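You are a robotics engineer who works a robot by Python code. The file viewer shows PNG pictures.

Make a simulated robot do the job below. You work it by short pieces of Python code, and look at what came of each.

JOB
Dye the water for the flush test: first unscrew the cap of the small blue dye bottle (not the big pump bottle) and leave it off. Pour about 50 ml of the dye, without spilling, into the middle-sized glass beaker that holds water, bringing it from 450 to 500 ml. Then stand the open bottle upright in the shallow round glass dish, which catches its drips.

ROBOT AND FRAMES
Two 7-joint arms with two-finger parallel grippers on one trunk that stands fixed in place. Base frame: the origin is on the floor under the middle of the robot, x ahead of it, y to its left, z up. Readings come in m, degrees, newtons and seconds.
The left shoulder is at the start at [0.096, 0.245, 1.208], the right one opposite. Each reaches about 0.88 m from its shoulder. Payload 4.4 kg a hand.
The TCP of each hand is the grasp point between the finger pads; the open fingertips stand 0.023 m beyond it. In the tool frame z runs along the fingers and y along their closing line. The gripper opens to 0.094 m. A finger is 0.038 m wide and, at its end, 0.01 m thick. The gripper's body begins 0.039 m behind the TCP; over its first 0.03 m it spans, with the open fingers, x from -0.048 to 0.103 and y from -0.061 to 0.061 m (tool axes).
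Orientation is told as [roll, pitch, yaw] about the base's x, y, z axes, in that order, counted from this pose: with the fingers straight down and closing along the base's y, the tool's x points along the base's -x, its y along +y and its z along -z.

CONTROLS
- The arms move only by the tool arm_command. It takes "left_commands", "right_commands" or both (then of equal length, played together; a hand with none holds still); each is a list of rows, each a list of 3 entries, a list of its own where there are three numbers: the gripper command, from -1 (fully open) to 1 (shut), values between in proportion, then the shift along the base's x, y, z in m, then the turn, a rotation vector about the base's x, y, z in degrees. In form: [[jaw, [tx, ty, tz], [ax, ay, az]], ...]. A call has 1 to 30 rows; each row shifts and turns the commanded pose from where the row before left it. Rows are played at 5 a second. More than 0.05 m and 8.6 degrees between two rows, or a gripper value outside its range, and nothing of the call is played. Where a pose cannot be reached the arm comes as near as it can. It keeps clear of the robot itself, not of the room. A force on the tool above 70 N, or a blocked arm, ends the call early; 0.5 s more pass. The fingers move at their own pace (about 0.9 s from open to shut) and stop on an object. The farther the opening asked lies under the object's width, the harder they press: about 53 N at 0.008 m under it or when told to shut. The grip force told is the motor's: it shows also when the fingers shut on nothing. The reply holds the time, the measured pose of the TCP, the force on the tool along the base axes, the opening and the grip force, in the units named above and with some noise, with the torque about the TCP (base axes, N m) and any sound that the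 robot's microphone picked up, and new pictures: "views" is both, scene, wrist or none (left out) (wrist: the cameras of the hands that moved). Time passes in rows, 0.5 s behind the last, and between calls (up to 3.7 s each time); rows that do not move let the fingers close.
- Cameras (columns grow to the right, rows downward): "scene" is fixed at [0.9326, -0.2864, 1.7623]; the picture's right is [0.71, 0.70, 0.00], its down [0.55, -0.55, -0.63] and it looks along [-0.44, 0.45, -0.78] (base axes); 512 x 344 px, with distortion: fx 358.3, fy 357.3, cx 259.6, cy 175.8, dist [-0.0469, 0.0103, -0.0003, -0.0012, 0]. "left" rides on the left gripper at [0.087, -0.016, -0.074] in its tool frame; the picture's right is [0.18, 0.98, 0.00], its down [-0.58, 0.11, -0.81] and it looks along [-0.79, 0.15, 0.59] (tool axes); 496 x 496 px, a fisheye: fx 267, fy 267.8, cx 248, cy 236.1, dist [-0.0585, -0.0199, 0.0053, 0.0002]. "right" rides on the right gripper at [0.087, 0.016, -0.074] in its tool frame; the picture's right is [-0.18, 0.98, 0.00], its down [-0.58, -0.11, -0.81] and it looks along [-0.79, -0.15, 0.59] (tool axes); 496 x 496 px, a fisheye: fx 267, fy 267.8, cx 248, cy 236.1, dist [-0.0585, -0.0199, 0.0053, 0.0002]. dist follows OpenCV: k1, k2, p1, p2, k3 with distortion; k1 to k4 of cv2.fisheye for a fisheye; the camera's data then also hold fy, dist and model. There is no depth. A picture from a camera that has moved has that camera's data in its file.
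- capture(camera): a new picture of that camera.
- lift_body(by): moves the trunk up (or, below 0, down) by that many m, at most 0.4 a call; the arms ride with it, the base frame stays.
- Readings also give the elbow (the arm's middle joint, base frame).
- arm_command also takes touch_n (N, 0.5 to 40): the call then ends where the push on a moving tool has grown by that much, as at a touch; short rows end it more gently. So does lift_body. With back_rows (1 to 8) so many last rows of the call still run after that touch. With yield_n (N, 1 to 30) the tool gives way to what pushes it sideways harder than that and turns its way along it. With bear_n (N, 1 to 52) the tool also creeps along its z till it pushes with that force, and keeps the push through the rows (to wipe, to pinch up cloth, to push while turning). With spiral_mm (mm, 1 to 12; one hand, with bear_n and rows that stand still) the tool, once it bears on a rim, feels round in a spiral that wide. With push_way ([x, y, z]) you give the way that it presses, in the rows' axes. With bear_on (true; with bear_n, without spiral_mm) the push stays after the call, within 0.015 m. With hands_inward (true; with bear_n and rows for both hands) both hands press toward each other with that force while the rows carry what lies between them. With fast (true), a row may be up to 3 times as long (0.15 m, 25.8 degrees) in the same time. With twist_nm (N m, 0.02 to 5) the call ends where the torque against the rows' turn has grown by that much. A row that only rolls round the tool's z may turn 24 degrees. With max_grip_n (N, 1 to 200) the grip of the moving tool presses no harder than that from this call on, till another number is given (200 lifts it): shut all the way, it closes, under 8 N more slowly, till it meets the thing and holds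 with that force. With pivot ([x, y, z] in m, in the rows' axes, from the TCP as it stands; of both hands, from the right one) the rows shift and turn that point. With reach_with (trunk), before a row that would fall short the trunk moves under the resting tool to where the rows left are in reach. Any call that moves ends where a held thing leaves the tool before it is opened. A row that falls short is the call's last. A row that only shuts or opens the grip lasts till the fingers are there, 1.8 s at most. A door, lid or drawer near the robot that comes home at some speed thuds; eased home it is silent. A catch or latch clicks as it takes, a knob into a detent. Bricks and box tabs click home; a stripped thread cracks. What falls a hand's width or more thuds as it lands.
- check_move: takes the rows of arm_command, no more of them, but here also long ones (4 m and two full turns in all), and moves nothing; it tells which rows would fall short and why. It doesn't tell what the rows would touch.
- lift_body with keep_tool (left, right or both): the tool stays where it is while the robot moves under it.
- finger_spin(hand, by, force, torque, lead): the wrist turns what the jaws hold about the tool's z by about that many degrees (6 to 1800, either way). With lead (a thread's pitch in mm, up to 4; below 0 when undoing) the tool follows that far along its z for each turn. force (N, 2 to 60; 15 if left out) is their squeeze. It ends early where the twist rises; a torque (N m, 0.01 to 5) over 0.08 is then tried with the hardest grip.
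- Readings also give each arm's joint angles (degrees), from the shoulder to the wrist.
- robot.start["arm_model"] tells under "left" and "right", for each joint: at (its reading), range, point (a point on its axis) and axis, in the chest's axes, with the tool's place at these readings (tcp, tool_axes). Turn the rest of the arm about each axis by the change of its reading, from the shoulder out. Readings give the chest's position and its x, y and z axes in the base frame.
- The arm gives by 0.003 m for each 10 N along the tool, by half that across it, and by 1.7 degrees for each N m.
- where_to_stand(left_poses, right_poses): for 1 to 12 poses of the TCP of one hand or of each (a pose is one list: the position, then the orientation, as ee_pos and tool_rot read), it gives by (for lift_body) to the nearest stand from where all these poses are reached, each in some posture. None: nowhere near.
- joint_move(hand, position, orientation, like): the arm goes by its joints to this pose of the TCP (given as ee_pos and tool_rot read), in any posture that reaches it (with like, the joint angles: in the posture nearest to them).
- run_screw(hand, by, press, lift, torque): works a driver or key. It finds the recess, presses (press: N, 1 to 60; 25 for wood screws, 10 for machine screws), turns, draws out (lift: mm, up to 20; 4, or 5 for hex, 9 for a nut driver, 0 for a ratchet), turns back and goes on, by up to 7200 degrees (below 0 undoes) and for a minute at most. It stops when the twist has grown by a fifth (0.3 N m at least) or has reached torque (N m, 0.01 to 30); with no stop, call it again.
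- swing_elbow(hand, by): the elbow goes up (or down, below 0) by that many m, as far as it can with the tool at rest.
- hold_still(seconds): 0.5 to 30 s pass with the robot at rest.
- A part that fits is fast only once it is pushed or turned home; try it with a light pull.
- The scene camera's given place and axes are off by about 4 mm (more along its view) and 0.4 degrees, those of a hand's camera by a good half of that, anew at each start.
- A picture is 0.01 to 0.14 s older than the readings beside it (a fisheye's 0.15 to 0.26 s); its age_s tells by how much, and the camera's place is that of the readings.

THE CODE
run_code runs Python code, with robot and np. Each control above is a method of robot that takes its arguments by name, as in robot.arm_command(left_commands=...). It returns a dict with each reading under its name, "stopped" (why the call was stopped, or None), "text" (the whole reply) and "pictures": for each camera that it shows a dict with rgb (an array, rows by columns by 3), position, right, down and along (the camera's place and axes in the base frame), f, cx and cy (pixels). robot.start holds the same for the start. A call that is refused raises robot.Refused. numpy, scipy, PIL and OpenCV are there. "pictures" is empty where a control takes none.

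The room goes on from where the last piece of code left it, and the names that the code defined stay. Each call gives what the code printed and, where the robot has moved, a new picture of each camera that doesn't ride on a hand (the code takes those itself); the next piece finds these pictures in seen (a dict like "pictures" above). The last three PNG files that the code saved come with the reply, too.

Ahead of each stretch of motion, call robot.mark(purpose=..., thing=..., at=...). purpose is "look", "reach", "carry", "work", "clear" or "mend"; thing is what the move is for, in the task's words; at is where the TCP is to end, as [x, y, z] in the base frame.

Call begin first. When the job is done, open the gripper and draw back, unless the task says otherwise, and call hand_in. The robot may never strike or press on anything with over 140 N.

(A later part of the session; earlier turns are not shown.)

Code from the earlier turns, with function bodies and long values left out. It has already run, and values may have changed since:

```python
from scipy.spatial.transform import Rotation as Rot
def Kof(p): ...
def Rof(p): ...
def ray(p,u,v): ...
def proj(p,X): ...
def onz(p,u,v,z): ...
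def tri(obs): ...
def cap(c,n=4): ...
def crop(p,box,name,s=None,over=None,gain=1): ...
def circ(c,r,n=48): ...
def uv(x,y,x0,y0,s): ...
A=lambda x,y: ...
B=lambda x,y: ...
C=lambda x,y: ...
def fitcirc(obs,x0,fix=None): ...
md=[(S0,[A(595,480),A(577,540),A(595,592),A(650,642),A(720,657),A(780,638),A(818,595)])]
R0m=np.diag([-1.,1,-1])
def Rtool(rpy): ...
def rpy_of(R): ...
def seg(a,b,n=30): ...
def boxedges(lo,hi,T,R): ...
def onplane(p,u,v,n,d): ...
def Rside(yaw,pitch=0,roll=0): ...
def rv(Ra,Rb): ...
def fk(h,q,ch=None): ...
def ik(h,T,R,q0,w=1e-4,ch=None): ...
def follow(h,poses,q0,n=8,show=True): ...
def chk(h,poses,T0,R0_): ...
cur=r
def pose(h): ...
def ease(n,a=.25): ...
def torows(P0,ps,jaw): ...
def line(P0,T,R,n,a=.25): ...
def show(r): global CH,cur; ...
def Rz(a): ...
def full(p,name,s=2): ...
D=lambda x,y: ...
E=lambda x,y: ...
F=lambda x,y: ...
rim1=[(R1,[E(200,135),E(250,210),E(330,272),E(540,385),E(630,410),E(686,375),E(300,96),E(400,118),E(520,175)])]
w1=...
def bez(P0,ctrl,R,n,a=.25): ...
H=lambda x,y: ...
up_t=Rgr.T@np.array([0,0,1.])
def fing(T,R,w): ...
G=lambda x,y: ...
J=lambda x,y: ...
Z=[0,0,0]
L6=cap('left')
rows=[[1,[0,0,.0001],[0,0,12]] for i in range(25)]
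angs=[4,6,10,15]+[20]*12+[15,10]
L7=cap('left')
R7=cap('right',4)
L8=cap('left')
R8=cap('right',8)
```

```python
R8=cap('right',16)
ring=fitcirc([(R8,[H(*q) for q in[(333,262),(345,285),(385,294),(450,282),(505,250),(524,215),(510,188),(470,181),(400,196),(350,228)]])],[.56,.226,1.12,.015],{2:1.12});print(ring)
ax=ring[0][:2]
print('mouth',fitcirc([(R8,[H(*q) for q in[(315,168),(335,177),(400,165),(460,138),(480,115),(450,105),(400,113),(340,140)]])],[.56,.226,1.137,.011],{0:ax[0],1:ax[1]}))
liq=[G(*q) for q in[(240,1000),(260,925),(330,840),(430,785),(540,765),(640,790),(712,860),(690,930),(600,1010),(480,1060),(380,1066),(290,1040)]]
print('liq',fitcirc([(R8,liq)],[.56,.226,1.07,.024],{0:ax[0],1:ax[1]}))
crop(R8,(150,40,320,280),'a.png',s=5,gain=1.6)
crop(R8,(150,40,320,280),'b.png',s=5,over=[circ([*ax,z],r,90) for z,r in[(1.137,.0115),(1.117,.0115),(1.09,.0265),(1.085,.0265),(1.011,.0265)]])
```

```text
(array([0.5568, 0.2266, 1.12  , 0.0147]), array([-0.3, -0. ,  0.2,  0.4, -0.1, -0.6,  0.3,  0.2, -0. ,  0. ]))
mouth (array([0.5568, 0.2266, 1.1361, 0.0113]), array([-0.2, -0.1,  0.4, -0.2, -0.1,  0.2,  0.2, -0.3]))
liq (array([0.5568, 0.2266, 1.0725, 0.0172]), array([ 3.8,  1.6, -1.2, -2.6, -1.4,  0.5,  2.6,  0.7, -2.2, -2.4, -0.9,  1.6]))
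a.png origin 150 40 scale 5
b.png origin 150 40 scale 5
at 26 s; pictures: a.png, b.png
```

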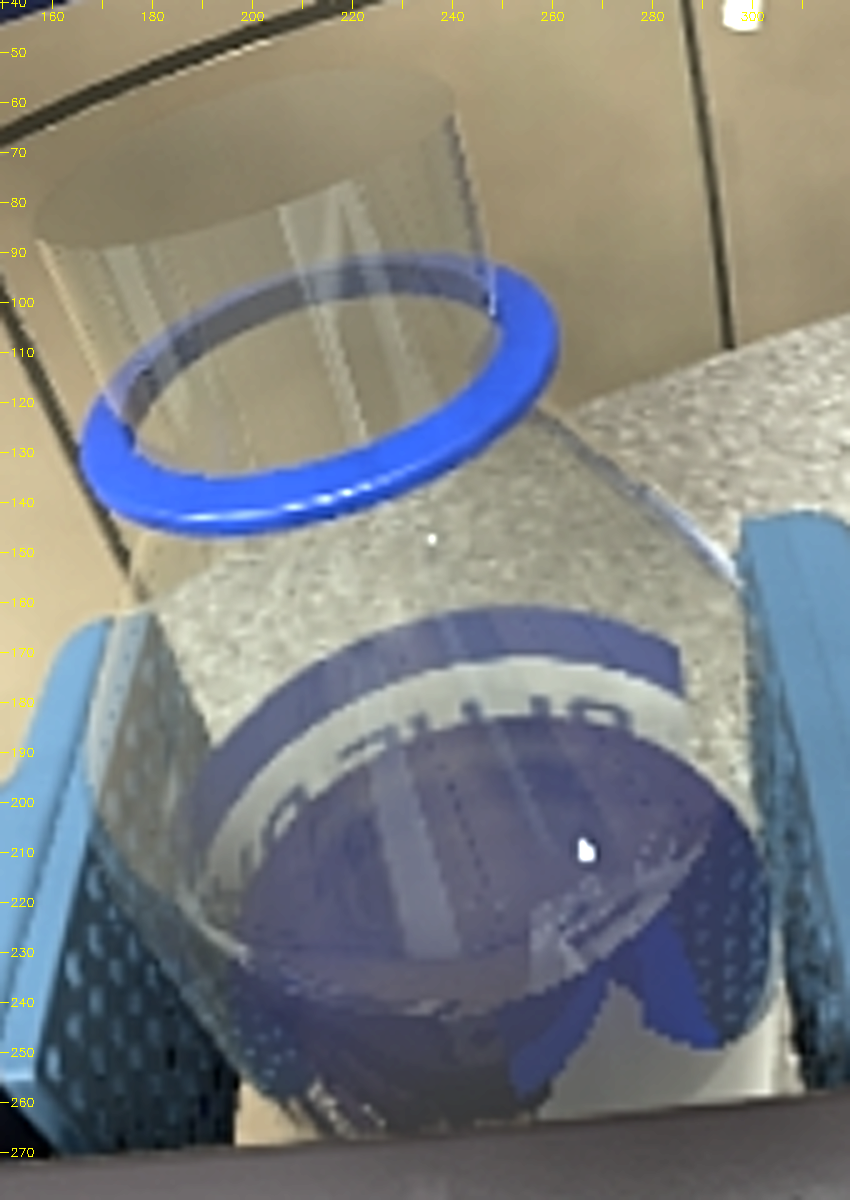

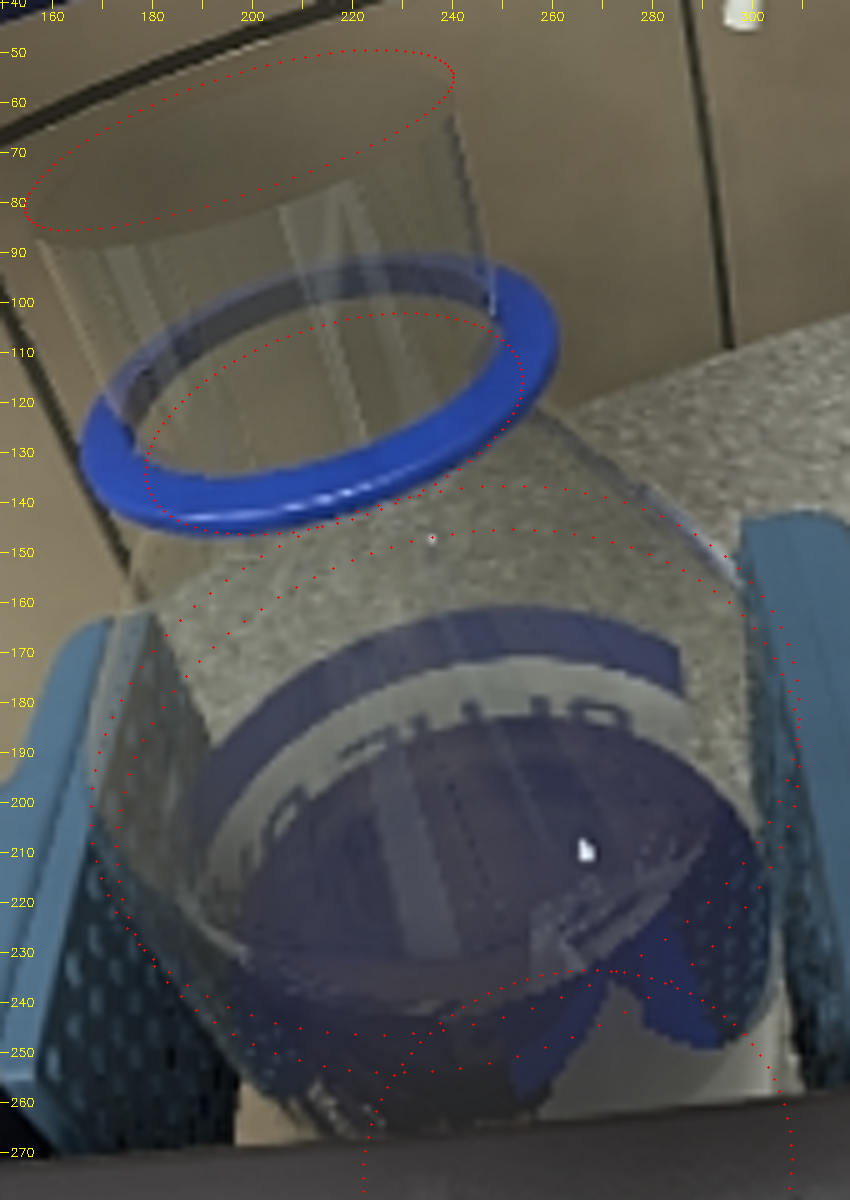

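```python
K=lambda x,y:uv(x,y,150,40,5)
liq0=[K(*q) for q in[(238,950),(246,895),(285,830),(350,770),(430,733),(540,715),(630,733),(700,780),(750,840),(770,900)]]
print('liq',fitcirc([(R8,liq0)],[.56,.226,1.06,.024],{0:ax[0],1:ax[1]}))
for rr_ in(.024,.025,.026): print(fitcirc([(R8,liq0)],[.56,.226,1.06,.024],{3:rr_}))
def vox(Rb,z0,z1,z2,rn,zt,d=.0006):
    x=np.arange(-Rb+d/2,Rb,d);z=np.arange(z0+d/2,zt,d);X,Y,Zz=np.meshgrid(x,x,z,indexing='ij')
    rr=np.interp(Zz,[z0,z1,z2,zt],[Rb,Rb,rn,rn]);m=X**2+Y**2<=rr**2
    return X[m],Zz[m],d**3*1e6
def holdv(prm,angs):
    X,Zz,dv=vox(*prm);out=[]
    for a in np.radians(angs):
        h=Zz*np.cos(a)-X*np.sin(a);out.append((h<prm[5]*np.cos(a)-prm[4]*np.sin(a)).sum()*dv)
    return np.array(out)
an=np.arange(64,100,2)
print(an)
for prm in[(.0255,.002,.078,.103,.0105,.125),(.0245,.002,.078,.103,.0095,.125)]:
    print(holdv(prm,an).round(0))
```

```text
liq (array([0.5568, 0.2266, 1.0635, 0.0238]), array([ 0.2,  0.6,  0.4,  0.2, -0.2, -0.2, -0.3, -0.8, -0.2,  0.2]))
(array([0.5563, 0.2264, 1.0634, 0.024 ]), array([-0.4,  0.2,  0.1,  0.2, -0.1,  0.1,  0. , -0.5, -0. ,  0.3]))
(array([0.5569, 0.2292, 1.0595, 0.025 ]), array([-0.4,  0.2,  0.1,  0.2, -0.1,  0.1,  0. , -0.5, -0. ,  0.3]))
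(array([0.5574, 0.232 , 1.0555, 0.026 ]), array([-0.4,  0.2,  0.1,  0.2, -0.1,  0.1,  0. , -0.5, -0. ,  0.4]))
[64 66 68 70 72 74 76 78 80 82 84 86 88 90 92 94 96 98]
[172. 168. 163. 157. 150. 141. 130. 118. 105.  92.  79.  67.  55.  43.  32.  22.  13.   7.]
[161. 158. 154. 149. 143. 135. 125. 114. 102.  90.  77.  65.  53.  41.  31.  21.  13.   7.]
at 26 s; pictures: none, as the robot has not moved
```

```python
TR8,RR8=pose('right')
PL=pose('left')
capP=np.array([.572,.415,.948])
lp=bez(PL,[[.565,.36,1.19],[.572,.415,1.06],capP],Rtool([0,0,-30]),22,.25)
lr=torows(PL,lp,1);print(max(np.linalg.norm(x[2]) for x in lr))
q=follow('left',lp[1::2]+[([.572,.415,.931],lp[-1][1])],cur['left_joint angles'],2)
print(robot.check_move(left_commands=lr+[[1,[0,0,-.017],Z]])['text'])
```

```text
8.159367405859248
[0.56  0.235 1.178] [-46. 145.  62. 103. 122. -73. 148.] err 0.0 elbow [0.307 0.459 1.423] ymax 0.459
[0.561 0.26  1.177] [-47. 143.  62. 103. 121. -74. 137.] err 0.0 elbow [0.298 0.474 1.416] ymax 0.474
[0.563 0.297 1.169] [-49. 139.  62. 102. 118. -75. 119.] err 0.0 elbow [0.286 0.495 1.403] ymax 0.495
[0.565 0.331 1.151] [-53. 136.  63. 102. 116. -75.  99.] err 0.0 elbow [0.278 0.511 1.39 ] ymax 0.511
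[0.567 0.359 1.125] [-56. 134.  62. 101. 114. -73.  80.] err 0.0 elbow [0.273 0.522 1.377] ymax 0.522
[0.569 0.381 1.092] [-61. 133.  62. 100. 112. -69.  61.] err 0.0 elbow [0.274 0.528 1.364] ymax 0.528
[0.57  0.397 1.055] [-65. 134.  61.  98. 110. -65.  43.] err 0.0 elbow [0.278 0.53  1.351] ymax 0.53
[0.571 0.408 1.015] [-66. 136.  55.  97. 111. -59.  24.] err 0.0 elbow [0.291 0.523 1.347] ymax 0.528
[0.572 0.414 0.978] [-66. 140.  48.  95. 114. -52.   8.] err 0.0 elbow [0.309 0.509 1.345] ymax 0.517
[0.572 0.415 0.955] [-66. 143.  44.  94. 116. -47.  -2.] err 0.0 elbow [0.322 0.498 1.343] ymax 0.504
[0.572 0.415 0.948] [-66. 144.  42.  94. 118. -45.  -6.] err 0.0 elbow [0.327 0.494 1.343] ymax 0.496
[0.572 0.415 0.931] [-66. 147.  38.  93. 121. -42.  -8.] err 0.0 elbow [0.339 0.482 1.341] ymax 0.488
every row is in reach
at 26 s; pictures: scene
```

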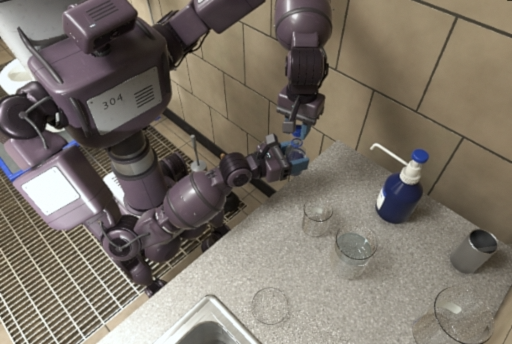

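```python
robot.mark(purpose='carry',thing='cap of the small blue dye bottle',at=[.572,.415,.934])
show(robot.arm_command(left_commands=lr))
if cur['stopped'] is None and abs(cur['left_ee_pos'][2]-.948)<.005:
    show(robot.arm_command(left_commands=[[1,[0,0,-d],Z] for d in(.004,.004,.003,.002,.002,.002,.002,.002)],touch_n=3))
L9=cap('left');full(L9,'a.png')
```

```text
stopped: None
t: 31.1
left_ee_pos: [0.5719, 0.4163, 0.9479]
left_tool_rot: [0.2, 0.2, -29.7]
left_force: [0.1, 1.2, -0.2]
left_ft_torque: [-0.02, 0.02, 0.02]
left_grip_width: 0.0282
left_grasp_force: 41.8
left_joint angles: [-67.2, 143.3, 43.6, 93.6, 116.1, -46.1, -5.1]
left_elbow: [0.3249, 0.4984, 1.3404]
right_ee_pos: [0.5586, 0.2267, 1.0651]
right_tool_rot: [0.9, 85.3, -113.8]
right_force: [-0.1, -0.6, -1.5]
right_ft_torque: [0.04, -0.02, -0.02]
right_grip_width: 0.0529
right_grasp_force: 40.6
right_joint angles: [49.4, 3.7, -42.2, 98.8, -150.0, 34.2, 3.7]
right_elbow: [0.3565, -0.203, 0.93]
left joints allow a turn about the tool's z of: [160.0, -180.0]
trunk travel left (down, up): [-0.221, 0.168]
chest position: [0.0721, 0.0005, 1.2132]
chest axes: [[0.9865, 0.0, -0.164], [0.0, 1.0, -0.0001], [0.164, 0.0001, 0.9865]]
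stopped: stopped in row 5 (left hand): the force on the tool changed by as much as was asked; the commanded pose now lies on the row's line, as far along as the tool got
t: 32.6
left_ee_pos: [0.5716, 0.4162, 0.9384]
left_tool_rot: [0.2, 0.1, -29.7]
left_force: [-1.4, 0.1, 0.7]
left_ft_torque: [-0.01, 0.04, -0.02]
left_grip_width: 0.0282
left_grasp_force: 41.7
left_joint angles: [-66.8, 144.9, 41.0, 93.1, 117.9, -43.7, -6.0]
left_elbow: [0.3293, 0.4907, 1.3402]
right_ee_pos: [0.5583, 0.2266, 1.0653]
right_tool_rot: [1.0, 85.3, -113.6]
right_force: [-0.4, -0.3, -1.6]
right_ft_torque: [-0.04, -0.01, 0.0]
right_grip_width: 0.0529
right_grasp_force: 41.3
right_joint angles: [49.4, 3.7, -42.2, 98.8, -150.0, 34.3, 3.7]
right_elbow: [0.3565, -0.203, 0.93]
left joints allow a turn about the tool's z of: [160.0, -180.0]
trunk travel left (down, up): [-0.221, 0.168]
chest position: [0.072, 0.0004, 1.213]
chest axes: [[0.9864, 0.0, -0.1642], [0.0, 1.0, 0.0], [0.1642, 0.0, 0.9864]]
stopped in row 5 (left hand): the force on the tool changed by as much as was asked; the commanded pose now lies on the row's line, as far along as the tool got
at 33 s; pictures: scene, a.png
```

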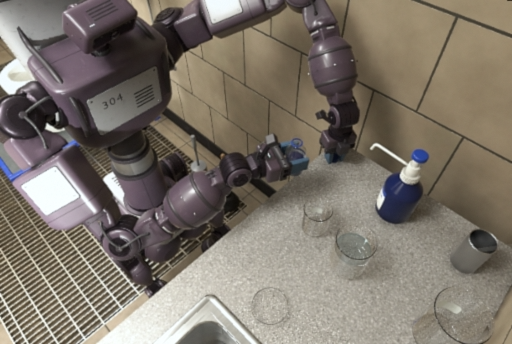

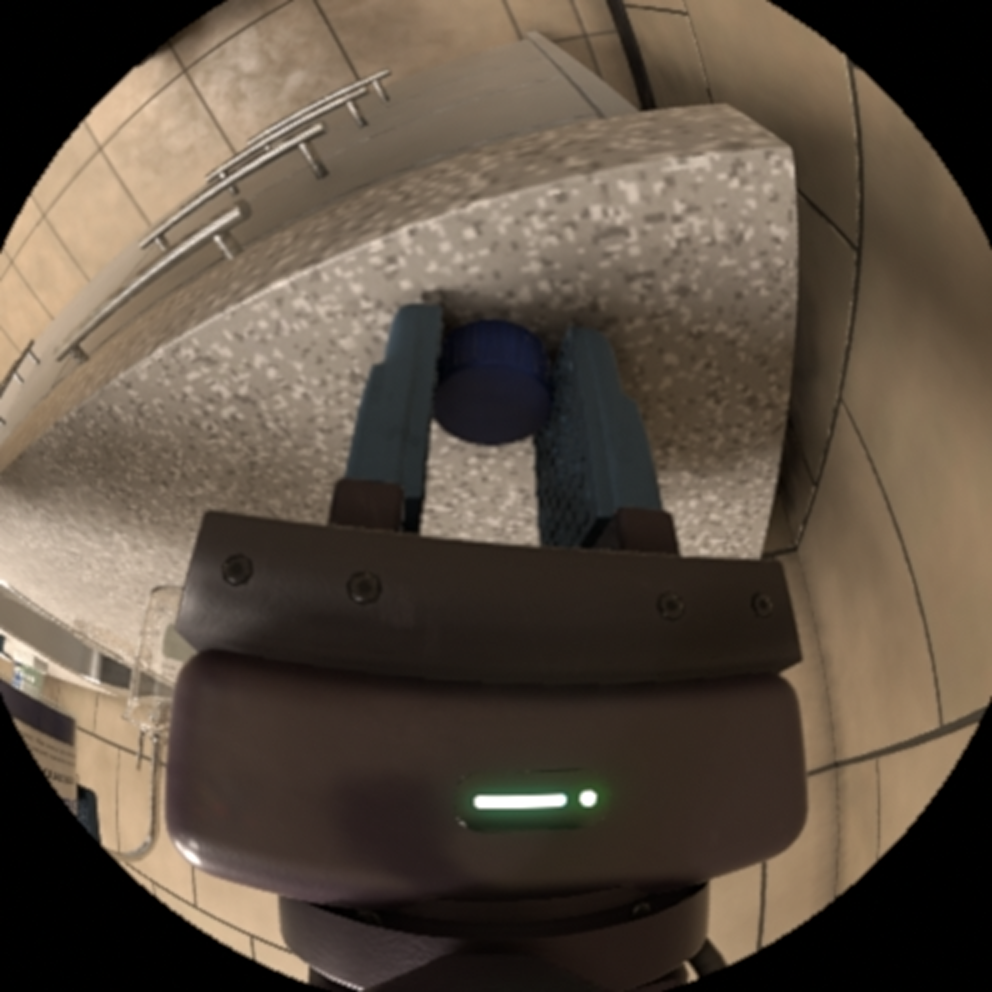

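```python
M_t=RR8.T@(np.array([.5572,.2260,1.1355])-TR8);print(M_t,up_t)
side_t=-np.array([0,1.,0]);side_t-=up_t*(side_t@up_t);side_t/=np.linalg.norm(side_t)
fw_t=np.cross(side_t,up_t);print(fw_t)
B_t=np.c_[fw_t,side_t,up_t]   # bottle axes in the tool
lip_t=M_t+.0113*side_t
def Rpour(psi,th): return Rz(psi)@Rot.from_euler('x',-th,degrees=True).as_matrix()@B_t.T
def boxpts(lo,hi,n=7): return np.stack(np.meshgrid(*[np.linspace(a,b,n) for a,b in zip(lo,hi)]),-1).reshape(-1,3)
bp=np.vstack([circ([0,0,-s],np.interp(s,[0,.013,.014,.018,.019,.022,.047,.125],[.0115,.0115,.015,.015,.012,.012,.0275,.0275]),36) for s in np.arange(0,.126,.002)])@B_t.T+M_t
hand=np.vstack([boxpts([-.019,.027,-.05],[.019,.042,.023]),boxpts([-.019,-.042,-.05],[.019,-.027,.023]),boxpts([-.028,-.058,-.095],[.028,.058,-.047]),boxpts([-.048,-.018,-.082],[-.028,.014,-.049]),boxpts([.085,.003,-.1],[.12,.035,-.066]),boxpts([-.042,-.042,-.2],[.042,.042,-.095])])
body=np.vstack([bp,hand])
BK=np.array([.811,.154,1.029]);SB=np.array([.682,.178,.998])
def dcyl(P,c,r):
    a=np.maximum(np.linalg.norm(P[:,:2]-c[:2],axis=1)-r,0);b=np.maximum(P[:,2]-c[2],0);return np.hypot(a,b).min()
def clr(T,R):
    P=body@R.T+T;return round(dcyl(P,BK,.047),4),round(dcyl(P,SB,.04),4),round(P[:,2].min()-.913,4)
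psi=40;dd=Rz(psi)@[0,1,0]
def ppose(th,back=.016,hgt=.022):
    R=Rpour(psi,th);return BK-back*dd+[0,0,hgt]-R@lip_t,R
for th in(70,78,82,90,95): print(th,ppose(th)[0],clr(*ppose(th)))
PR=pose('right');PL=pose('left')
hov=ppose(82)[0]+[0,0,.025]-.008*dd
n=28
path=bez(PR,[[.62,.13,1.12],[.80,.03,1.11],hov],PR[1],n,.25)
e=ease(n,.25)
rp=[(p[0],Rpour(65.2+(psi-65.2)*s,50*np.clip((s-.45)/.55,0,1)**1.5)) for p,s in zip(path,e)]
print([clr(*p) for p in rp[::3]])
Robs=Rz(-36)@Rot.from_euler('y',-38,degrees=True).as_matrix()@R0m;print(Robs[:,2])
obs=np.array([.622,.292,1.05])
l1=[PL]*4+[(PL[0]+[0,0,h],PL[1]) for h in(.004,.012,.024)]
l2=bez(l1[-1],[l1[-1][0]+[0,0,.05],[.575,.33,1.05],obs],Robs,n-7,.12)
lp=l1+l2
lr=torows(PL,lp,[-.3]*7+[-.8]*(n-7));rr=torows(PR,rp,1)
print(max(np.linalg.norm(x[2]) for x in lr+rr),max(np.linalg.norm(x[1]) for x in lr+rr))
print('hands apart',min(np.linalg.norm(a[0]-b[0]) for a,b in zip(lp,rp)))
follow('left',lp[3::4],cur['left_joint angles'],2)
q=follow('right',rp[3::4]+[ppose(78),ppose(92)],cur['right_joint angles'],3)
print(robot.check_move(left_commands=lr,right_commands=rr)['text'])
```

```text
[ 0.0699 -0.0007 -0.0069] [ 0.9966  0.0016 -0.0819]
[0.0819 0.     0.9966]
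70 [0.8672 0.0888 1.0384] (np.float64(0.0009), np.float64(0.0884), np.float64(0.0626))
78 [0.8679 0.0879 1.0482] (np.float64(0.0054), np.float64(0.0831), np.float64(0.0735))
82 [0.8679 0.0879 1.0532] (np.float64(0.0081), np.float64(0.0791), np.float64(0.0794))
90 [0.8673 0.0887 1.0631] (np.float64(0.0134), np.float64(0.0708), np.float64(0.092))
95 [0.8664 0.0897 1.0692] (np.float64(0.0167), np.float64(0.0656), np.float64(0.0952))
[(np.float64(0.1714), np.float64(0.0669), np.float64(0.0991)), (np.float64(0.1576), np.float64(0.0553), np.float64(0.1069)), (np.float64(0.1263), np.float64(0.0398), np.float64(0.1207)), (np.float64(0.09), np.float64(0.047), np.float64(0.132)), (np.float64(0.0569), np.float64(0.0521), np.float64(0.137)), (np.float64(0.0303), np.float64(0.0721), np.float64(0.1335)), (np.float64(0.0258), np.float64(0.1003), np.float64(0.1249)), (np.float64(0.0239), np.float64(0.116), np.float64(0.1154)), (np.float64(0.0281), np.float64(0.1122), np.float64(0.1096)), (np.float64(0.0228), np.float64(0.1092), np.float64(0.1053))]
[ 0.4981 -0.3619 -0.788 ]
5.38439632702157 0.020336055233686118
hands apart 0.22962666212713057
[0.572 0.416 0.938] [-66. 146.  40.  93. 119. -43.  -6.] err 0.0 elbow [0.333 0.487 1.342] ymax 0.487
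[0.572 0.416 0.964] [-63. 143.  40.  95. 119. -46.  -6.] err 0.0 elbow [0.321 0.493 1.355] ymax 0.493
[0.572 0.407 0.991] [-59. 139.  40.  99. 117. -42.  -6.] err 0.0 elbow [0.296 0.51  1.365] ymax 0.51
[0.576 0.381 1.017] [-56. 136.  42. 104. 115. -37.  -4.] err 0.0 elbow [0.279 0.52  1.372] ymax 0.52
[0.586 0.346 1.036] [-54. 135.  43. 107. 112. -30.  -0.] err 0.0 elbow [0.277 0.519 1.377] ymax 0.52
[0.604 0.312 1.048] [-54. 138.  44. 108. 109. -22.   4.] err 0.0 elbow [0.287 0.51  1.379] ymax 0.515
[0.622 0.292 1.05 ] [-56. 140.  45. 107. 108. -15.   5.] err 0.0 elbow [0.3   0.5   1.378] ymax 0.505
[0.569 0.211 1.074] [  50.    5.  -41.  100. -149.   35.    4.] err 0.0 elbow [ 0.358 -0.212  0.934] ymax -0.206
[0.612 0.166 1.092] [  51.   10.  -36.  100. -147.   36.    5.] err 0.0 elbow [ 0.373 -0.24   0.947] ymax -0.222
[0.676 0.118 1.103] [  55.   15.  -33.   95. -142.   33.    3.] err 0.0 elbow [ 0.395 -0.266  0.971] ymax -0.249
[0.747 0.083 1.103] [  60.   19.  -34.   85. -138.   27.   -3.] err 0.0 elbow [ 0.42  -0.283  1.006] ymax -0.273
[0.814 0.068 1.095] [  68.   20.  -40.   70. -140.   18.  -12.] err 0.0 elbow [ 0.446 -0.276  1.048] ymax -0.276
[0.86  0.075 1.083] [  73.   16.  -43.   55. -150.   11.  -20.] err 0.0 elbow [ 0.46  -0.239  1.074] ymax -0.239
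[0.873 0.082 1.078] [  75.   14.  -43.   50. -155.    8.  -23.] err 0.0 elbow [ 0.462 -0.218  1.08 ] ymax -0.218
[0.868 0.088 1.048] [  71.    9.  -37.   47. -164.    5.  -51.] err 0.0 elbow [ 0.449 -0.201  1.053] ymax -0.201
[0.867 0.089 1.066] [  71.    9.  -35.   49. -164.    6.  -66.] err 0.0 elbow [ 0.449 -0.201  1.054] ymax -0.201
every row is in reach
at 33 s; pictures: scene
```

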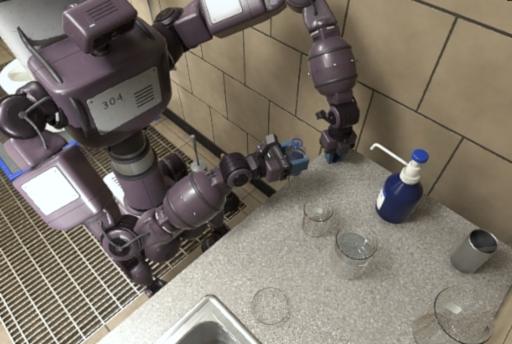

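```python
def mk():
    global dd
    dd=Rz(psi)@[0,1,0]
    hov=ppose(82)[0]+[0,0,.025]-.008*dd
    path=bez(PR,[[.62,.13,1.12],[.82,.02,1.115],hov],PR[1],n,.25)
    return [(p[0],Rpour(65.2+(psi-65.2)*s,50*np.clip((s-.45)/.55,0,1)**1.5)) for p,s in zip(path,e)]
for psi in(45,49,53):
    rp=mk();print(psi,min(clr(*p)[0] for p in rp))
    q=follow('right',rp[3::4],cur['right_joint angles'],3,show=False)
    follow('right',[rp[-1],ppose(78),ppose(92)],q,3)
```

```text
45 0.0228
[0.879 0.087 1.078] [  83.   17.  -62.   44. -126.   -2.  -32.] err 0.0 elbow [ 0.478 -0.221  1.125] ymax -0.221
[0.873 0.093 1.048] [  78.   13.  -53.   42. -144.   -3.  -54.] err 0.0 elbow [ 0.466 -0.207  1.091] ymax -0.207
[0.872 0.094 1.066] [  77.   13.  -50.   44. -152.   -2.  -63.] err 0.0 elbow [ 0.466 -0.21   1.089] ymax -0.208
49 0.0228
[0.884 0.092 1.078] [  77.    7.  -27.   37.  -79.   17. -115.] err 0.0 elbow [ 0.46  -0.179  1.085] ymax -0.179
[0.878 0.098 1.048] [  74.    2.  -17.   35.  -77.   18. -156.] err 0.0 elbow [ 0.447 -0.16   1.063] ymax -0.16
[0.876 0.099 1.066] [  73.    3.  -18.   38.  -80.   17. -166.] err 0.0 elbow [ 0.448 -0.165  1.064] ymax -0.162
53 0.0225
[0.888 0.098 1.078] [  80.    4.  -17.   29.  -75.   25. -129.] err 0.0 elbow [ 0.462 -0.157  1.102] ymax -0.157
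[0.881 0.102 1.048] [  77.    0.   -9.   27.  -73.   25. -168.] err 0.0 elbow [ 0.452 -0.144  1.085] ymax -0.144
[0.88  0.103 1.066] [  75.   -2.   -1.   33.  -90.   27. -172.] err 0.014 elbow [ 0.445 -0.14   1.073] ymax -0.138
at 33 s; pictures: none, as the robot has not moved
```

```python
psi=38;rp=mk();print([min(clr(*p)[k] for p in rp) for k in range(3)])
rr=torows(PR,rp,1)
t1=robot.check_move(right_commands=torows(PR,rp+[ppose(80),ppose(98)],1))['text'];print(t1)
t=robot.check_move(left_commands=lr,right_commands=rr)['text'];print(t)
if 'every' in t and 'every' in t1:
    robot.mark(purpose='carry',thing='small blue dye bottle',at=[float(x) for x in rp[-1][0]])
    show(robot.arm_command(left_commands=lr,right_commands=rr))
    cmdR=rp[-1]
    L10=cap('left',8);R10=cap('right',8);S10=cap('scene',8);full(L10,'a.png');full(R10,'b.png')
```

```text
[np.float64(0.0228), np.float64(0.0396), np.float64(0.0991)]
every row is in reach
every row is in reach
stopped: None
t: 38.6
left_ee_pos: [0.6228, 0.2927, 1.049]
left_tool_rot: [0.2, -38.0, -36.3]
left_force: [-0.5, 0.1, -0.5]
left_ft_torque: [0.0, -0.02, 0.0]
left_grip_width: 0.0841
left_grasp_force: 0.0
left_joint angles: [-56.9, 139.7, 46.3, 106.7, 106.7, -15.4, 5.6]
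left_elbow: [0.2997, 0.5014, 1.3741]
right_ee_pos: [0.8713, 0.0796, 1.0784]
right_tool_rot: [86.3, 39.7, -58.1]
right_force: [-0.2, 0.4, -0.9]
right_ft_torque: [0.0, 0.01, 0.02]
right_grip_width: 0.0529
right_grasp_force: 41.3
right_joint angles: [71.6, 10.1, -32.8, 51.6, -155.8, 12.3, -33.2]
right_elbow: [0.4546, -0.2077, 1.0567]
left joints allow a turn about the tool's z of: [180.0, -200.0]
right joints allow a turn about the tool's z of: [100.0, -150.0]
trunk travel left (down, up): [-0.221, 0.168]
chest position: [0.0719, 0.0005, 1.2133]
chest axes: [[0.9866, 0.0, -0.1635], [0.0, 1.0, -0.0001], [0.1635, 0.0001, 0.9866]]
at 39 s; pictures: scene, a.png, b.png
```

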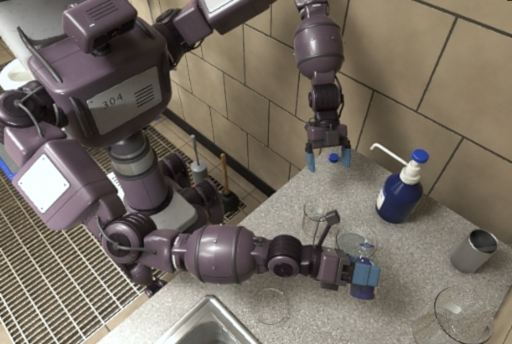

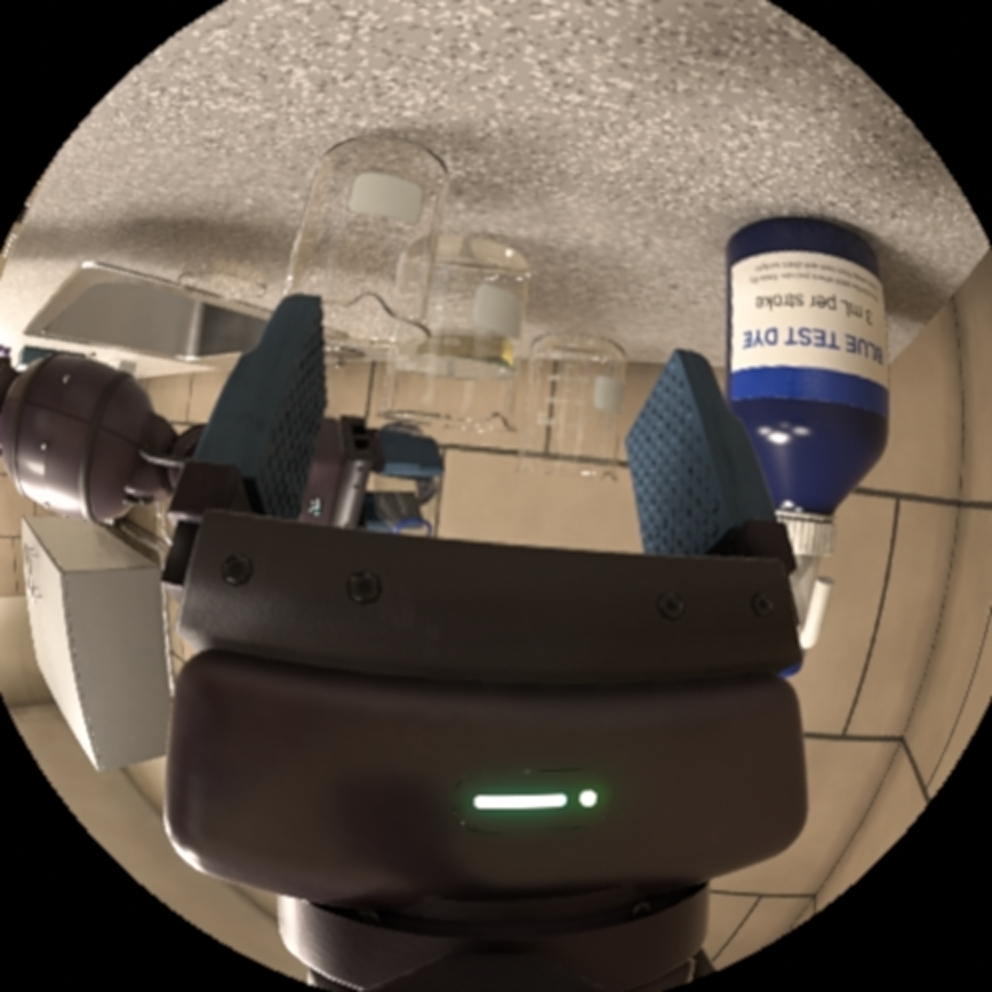

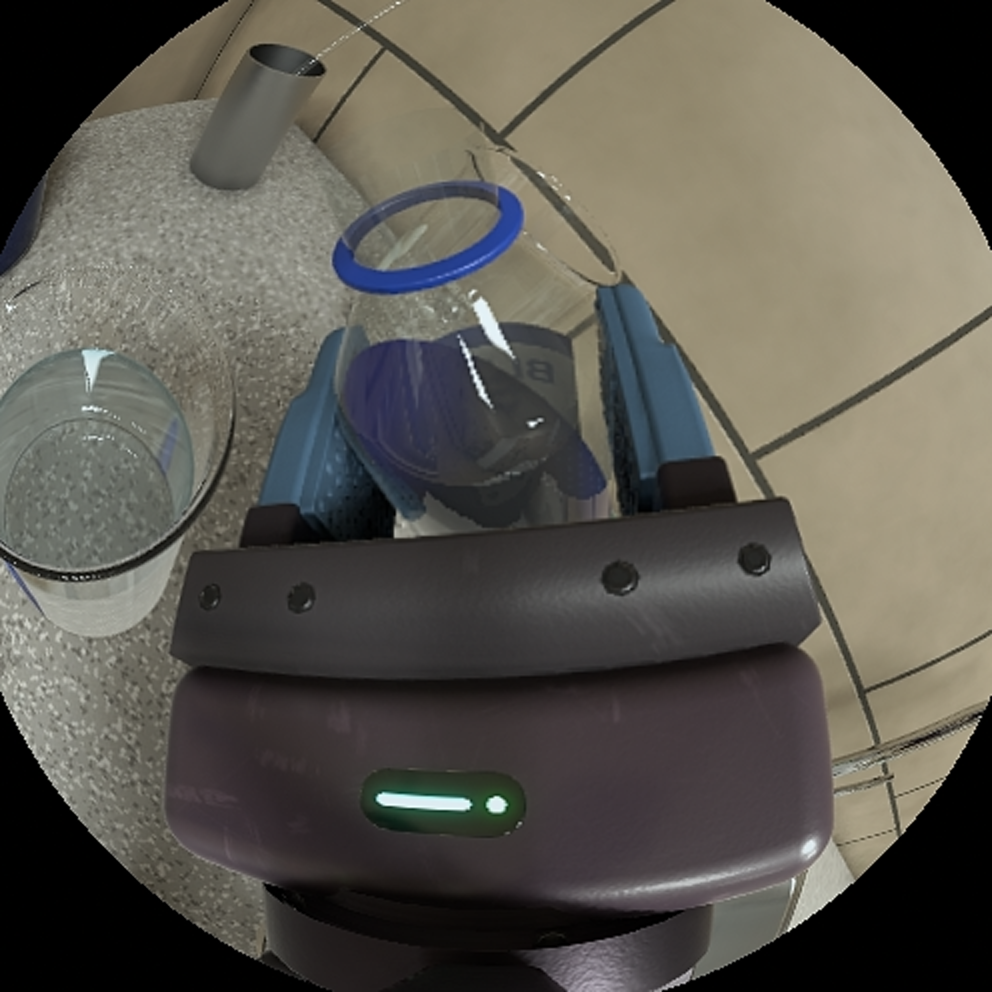

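```python
L10=cap('left',16)
rim2=[(R10,[H(*q) for q in[(2,553),(30,570),(70,577),(120,569),(165,540),(205,490),(230,435),(234,400)]])]
print('rim',fitcirc(rim1+md+rim2,[.81,.15,1.03,.046]))
print('rim R',fitcirc(rim1+rim2,[.81,.15,1.03,.046]))
print('rim R10',fitcirc(rim2,[.81,.15,1.03,.046],{3:.046}))
w2=[(R10,[H(*q) for q in[(2,398),(35,364),(85,349),(135,361),(175,400),(193,450),(190,490)]])]
print('water',fitcirc(w1+w2,[.81,.15,.99,.042]))
print('water R10',fitcirc(w2,[.81,.15,.99,.042],{3:.0415}))
crop(L10,(175,105,285,270),'a.png',s=7,gain=1.8)
crop(L10,(175,105,285,270),'b.png',s=7,over=[circ(BK,.046),circ([*BK[:2],.9913],.0415),circ([*BK[:2],.913],.044)])
crop(R10,(0,120,150,330),'c.png',over=[circ(BK,.046,90),circ([*BK[:2],.9913],.0415,90),circ([*BK[:2],.913],.044)])
```

```text
rim (array([0.8121, 0.1546, 1.0277, 0.0459]), array([ 2. ,  0.5, -1.4, -1.4,  0.2,  0.2, -1.4, -1.1,  0.3,  2.2,  2.4,  2.2,  1.8,  0.1, -1.2, -0.2, -1.7, -1.4, -1.6, -1.3, -1.5, -1.2,  1.2,
        2.5]))
rim R (array([0.8142, 0.1557, 1.0267, 0.046 ]), array([ 1.9,  0.5, -1.4, -1.2,  0.6,  0.7, -1.4, -1. ,  0.6,  0.5,  0.6,  0.1, -0.1, -0.9, -1.3,  0.4,  1.4]))
rim R10 (array([0.8122, 0.1549, 1.0344, 0.046 ]), array([-0.5,  0.1,  0.3,  0.6, -0.1, -0.8,  0. ,  0.3]))
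water (array([0.8124, 0.1554, 0.9903, 0.0425]), array([ 0.5, -1.2, -1.7, -1.8,  0.7, -1.6,  0.1, -0.6, -1.1, -0.6,  1.2,  1.3,  0.4, -1.6, -2.6,  0.3,  1.3,  1.8,  2.3,  2. ,  1.3, -0.2]))
water R10 (array([0.8139, 0.1556, 0.9933, 0.0415]), array([ 0.1,  0.1, -0.3,  0. ,  0.1,  0.4, -0.4]))
a.png origin 175 105 scale 7
b.png origin 175 105 scale 7
c.png origin 0 120 scale 5
at 39 s; pictures: a.png, b.png, c.png
```

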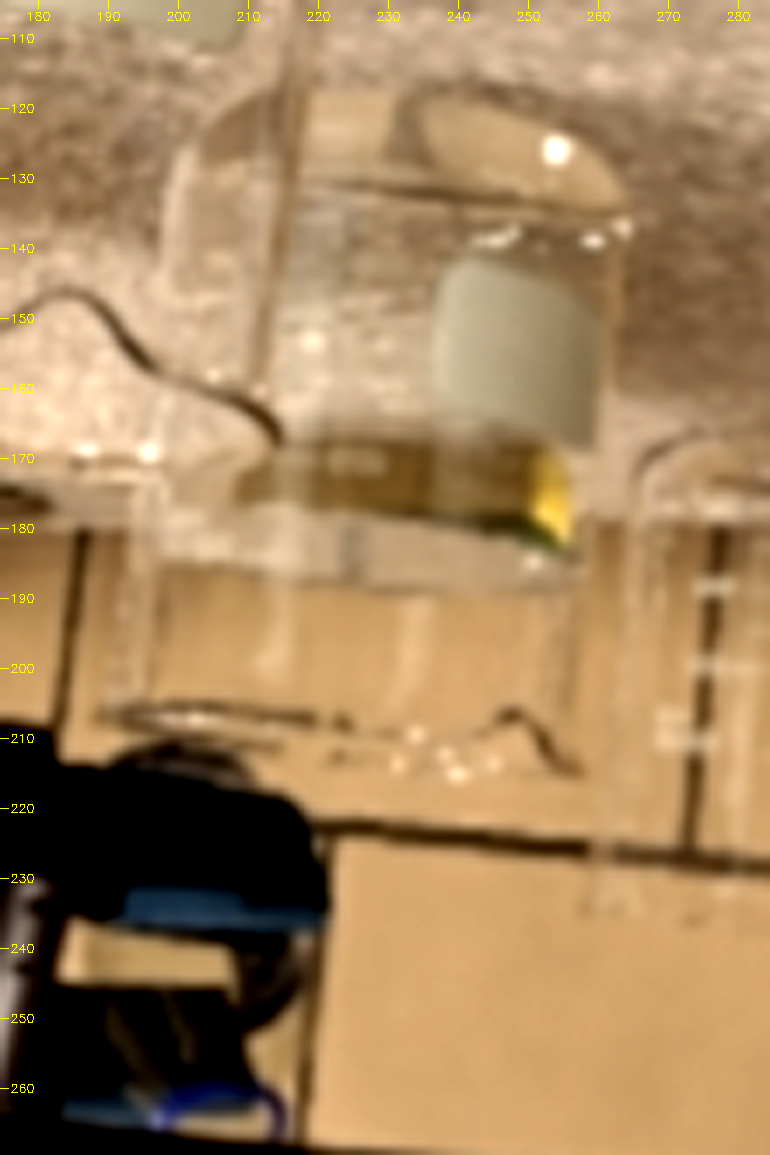

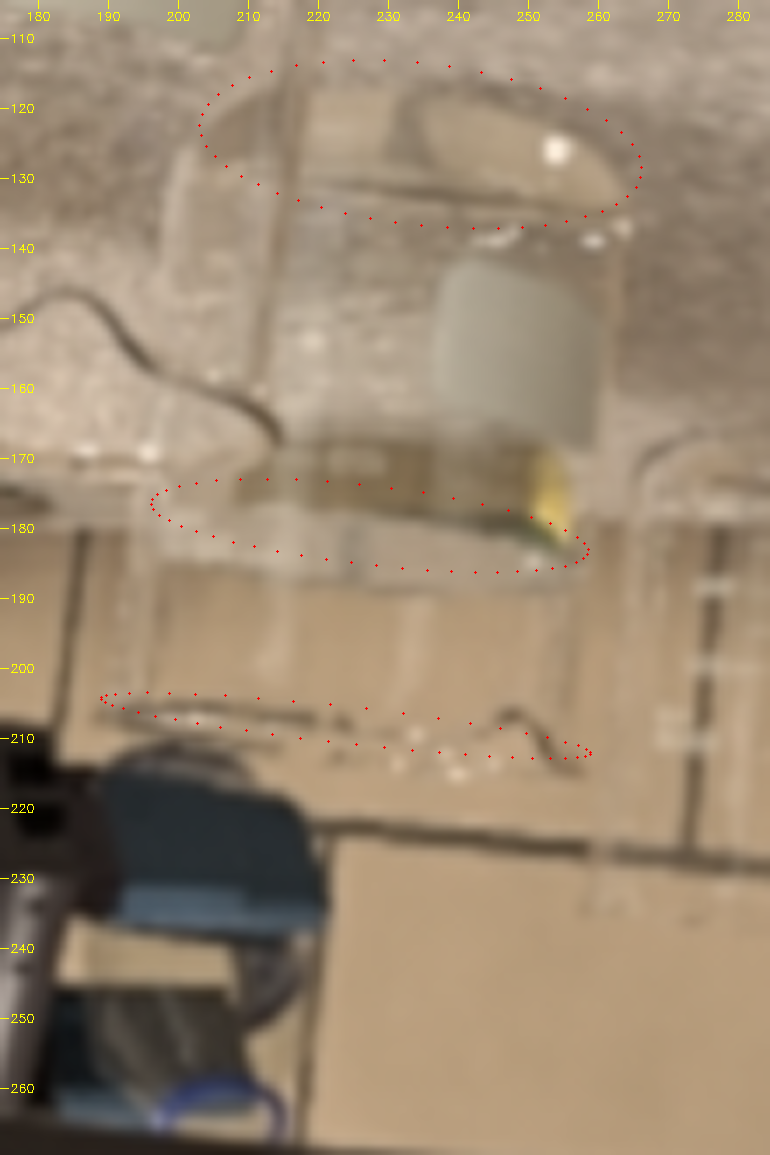

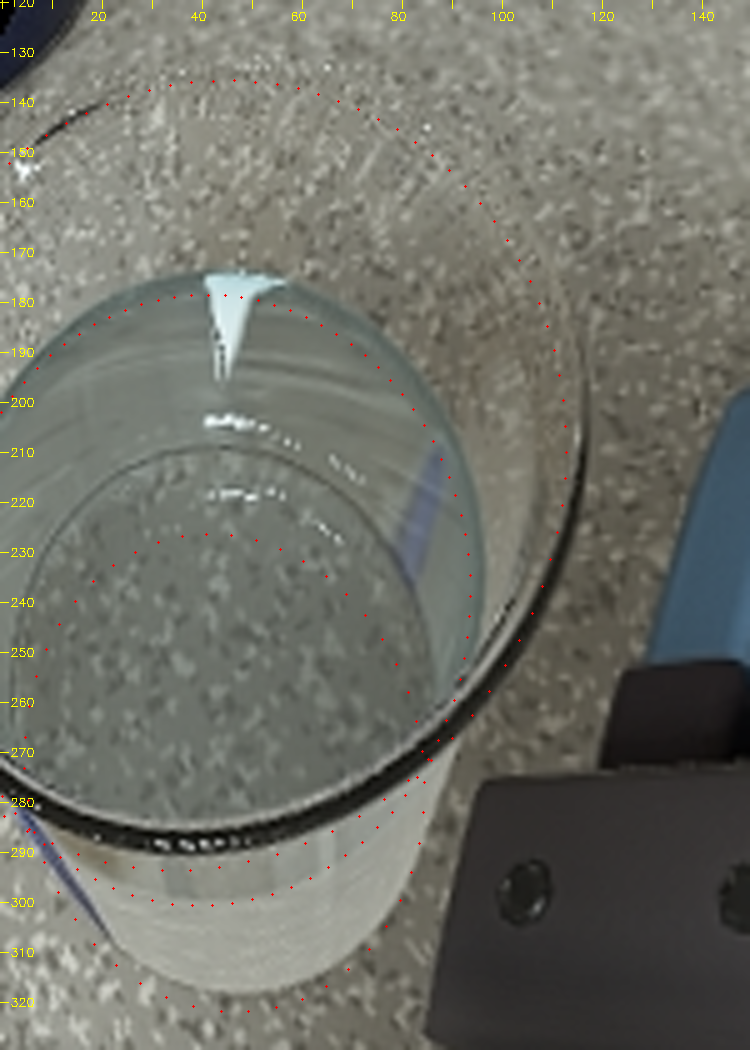

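```python
BK=np.array([.8125,.155,1.033])
def pp(th): return ppose(th,back=.012,hgt=float(np.interp(th,[76,82,90,100],[.029,.025,.021,.018])))
for th in(77,82,86,90,94): print(th,clr(*pp(th)))
def tilt():
    T,R=pose('right');return np.degrees(np.arccos((R@up_t)[2])),T+R@lip_t
ps=line(cmdR,*pp(77),12,.35);print(min(clr(*p)[0] for p in ps))
robot.mark(purpose='work',thing='pour dye into the middle-sized glass beaker',at=[float(x) for x in pp(90)[0]])
show(robot.arm_command(right_commands=torows(cmdR,ps,1)));cmdR=ps[-1];thc=77
print(tilt())
def look():
    global Lp,Rp
    Lp=cap('left',12);Rp=cap('right',4)
    crop(Lp,(175,105,285,270),'a.png',s=7);full(Rp,'b.png')
look();L11,R11=Lp,Rp
```

```text
77 (np.float64(0.0064), np.float64(0.0889), np.float64(0.0824))
82 (np.float64(0.0078), np.float64(0.0842), np.float64(0.0864))
86 (np.float64(0.0092), np.float64(0.0782), np.float64(0.0907))
90 (np.float64(0.0104), np.float64(0.0721), np.float64(0.095))
94 (np.float64(0.0122), np.float64(0.0667), np.float64(0.0964))
0.0064
stopped: None
t: 41.4
left_ee_pos: [0.6226, 0.2928, 1.0486]
left_tool_rot: [0.1, -37.8, -36.3]
left_force: [0.8, -0.1, 0.1]
left_ft_torque: [0.01, 0.0, 0.0]
left_grip_width: 0.0841
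left_grasp_force: 0.0
left_joint angles: [-56.9, 139.7, 46.3, 106.8, 106.6, -15.5, 5.7]
left_elbow: [0.2997, 0.5014, 1.3741]
right_ee_pos: [0.8644, 0.0898, 1.0569]
right_tool_rot: [89.4, 12.9, -56.7]
right_force: [-0.6, 0.1, -1.4]
right_ft_torque: [0.03, 0.01, -0.02]
right_grip_width: 0.0529
right_grasp_force: 41.2
right_joint angles: [67.9, 4.1, -23.5, 49.9, -154.4, 9.7, -73.7]
right_elbow: [0.433, -0.1801, 1.0309]
right joints allow a turn about the tool's z of: [80.0, -110.0]
trunk travel left (down, up): [-0.221, 0.168]
chest position: [0.0721, 0.0005, 1.2132]
chest axes: [[0.9865, 0.0, -0.1639], [0.0, 1.0, -0.0001], [0.1639, 0.0001, 0.9865]]
(np.float64(77.00483266907081), array([0.8197, 0.1451, 1.0609]))
a.png origin 175 105 scale 7
at 42 s; pictures: scene, a.png, b.png
```

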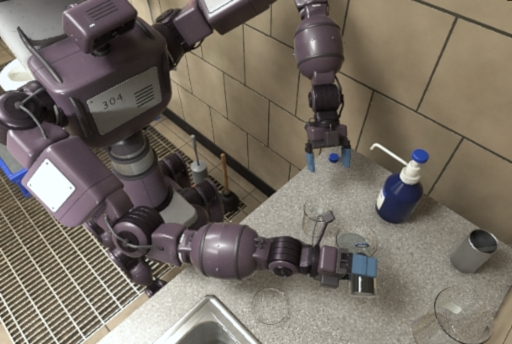

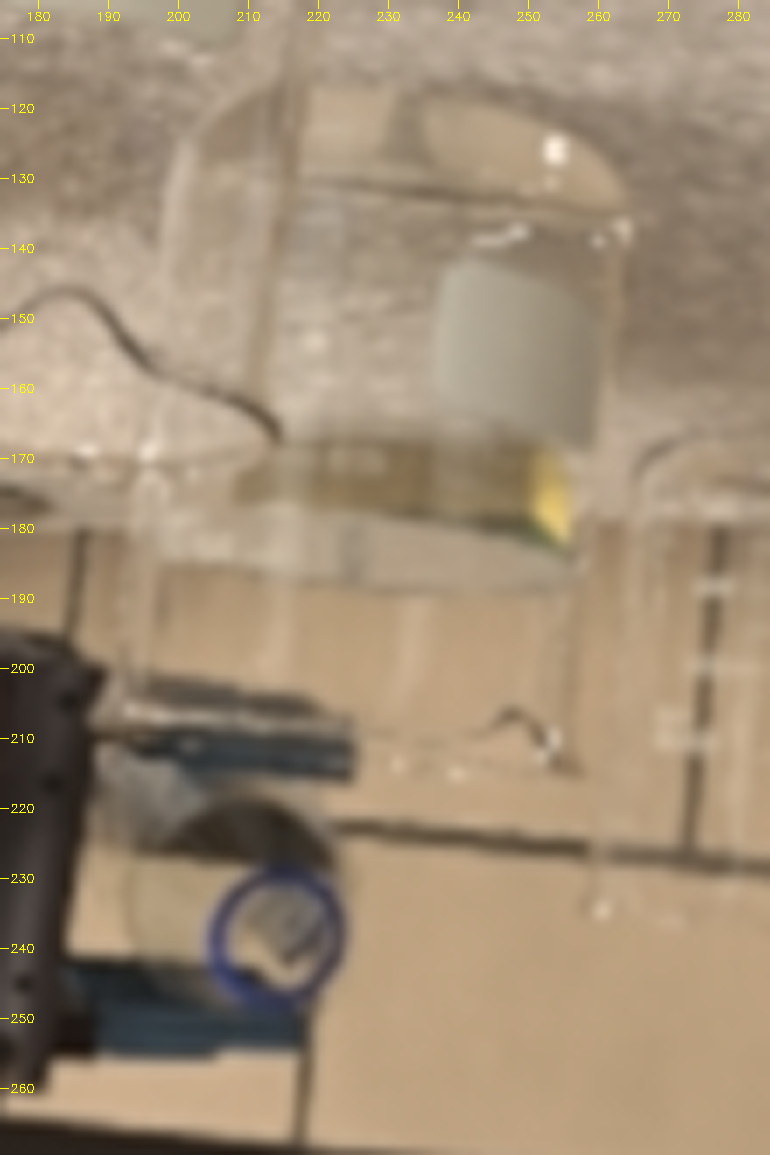

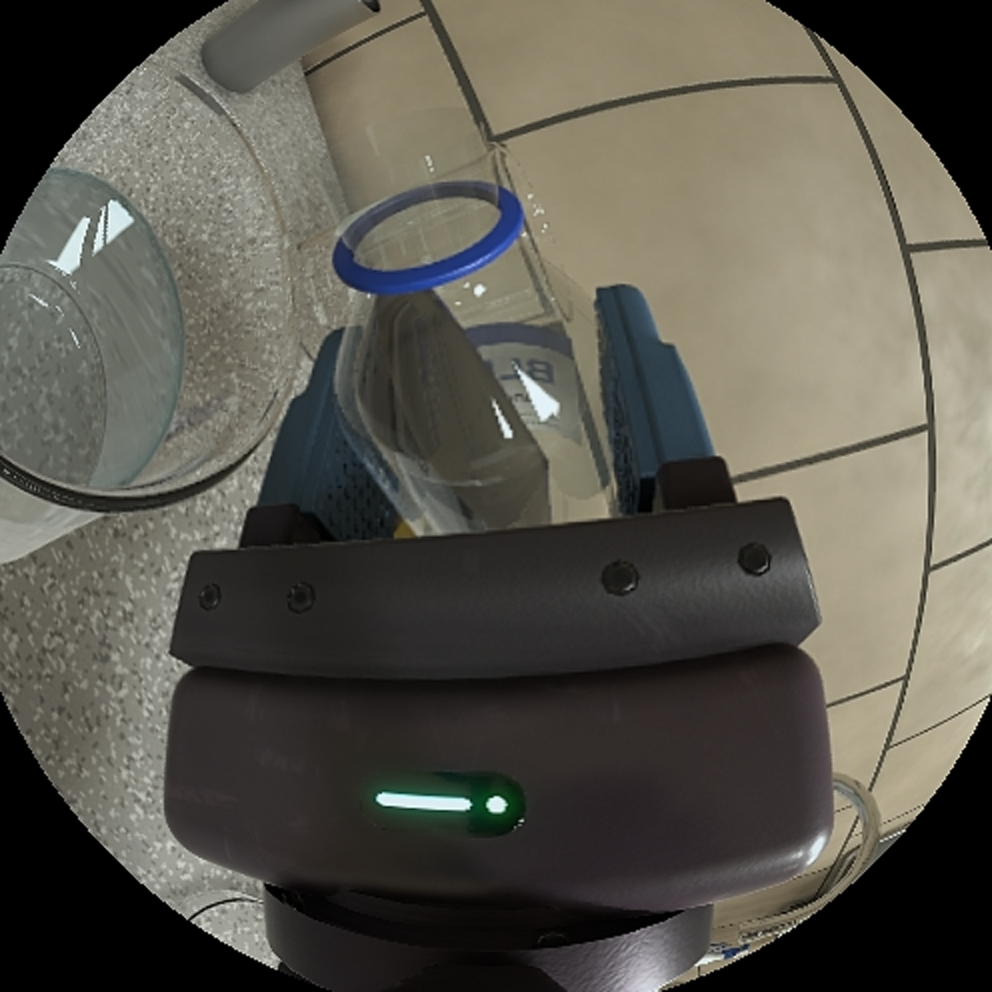

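```python
def tiltto(th,n,hold=5):
    global cmdR,thc
    ps=[pp(thc+(th-thc)*s) for s in ease(n,.3)]+[pp(th)]*hold
    r=robot.arm_command(right_commands=torows(cmdR,ps,1));cmdR=ps[-1];thc=th
    global cur;cur=r
    print(r['stopped'],[l for l in r['text'].split('\n') if l.startswith(('t:','right_ee','right_mean','right_joint','left_ee')) or 'sound' in l],tilt())
tiltto(86,16,6);look();L12,R12=Lp,Rp
```

```text
None ['t: 46.8', 'left_ee_pos: [0.6225, 0.2928, 1.0488]', 'right_ee_pos: [0.8657, 0.0903, 1.0626]', 'right_mean force: [-0.09, 0.2, -1.03]', 'right_joint angles: [67.4, 1.6, -17.3, 50.3, -147.4, 11.7, -95.7]'] (np.float64(85.79090906074737), array([0.8209, 0.1453, 1.0557]))
a.png origin 175 105 scale 7
at 49 s; pictures: scene, a.png, b.png
```

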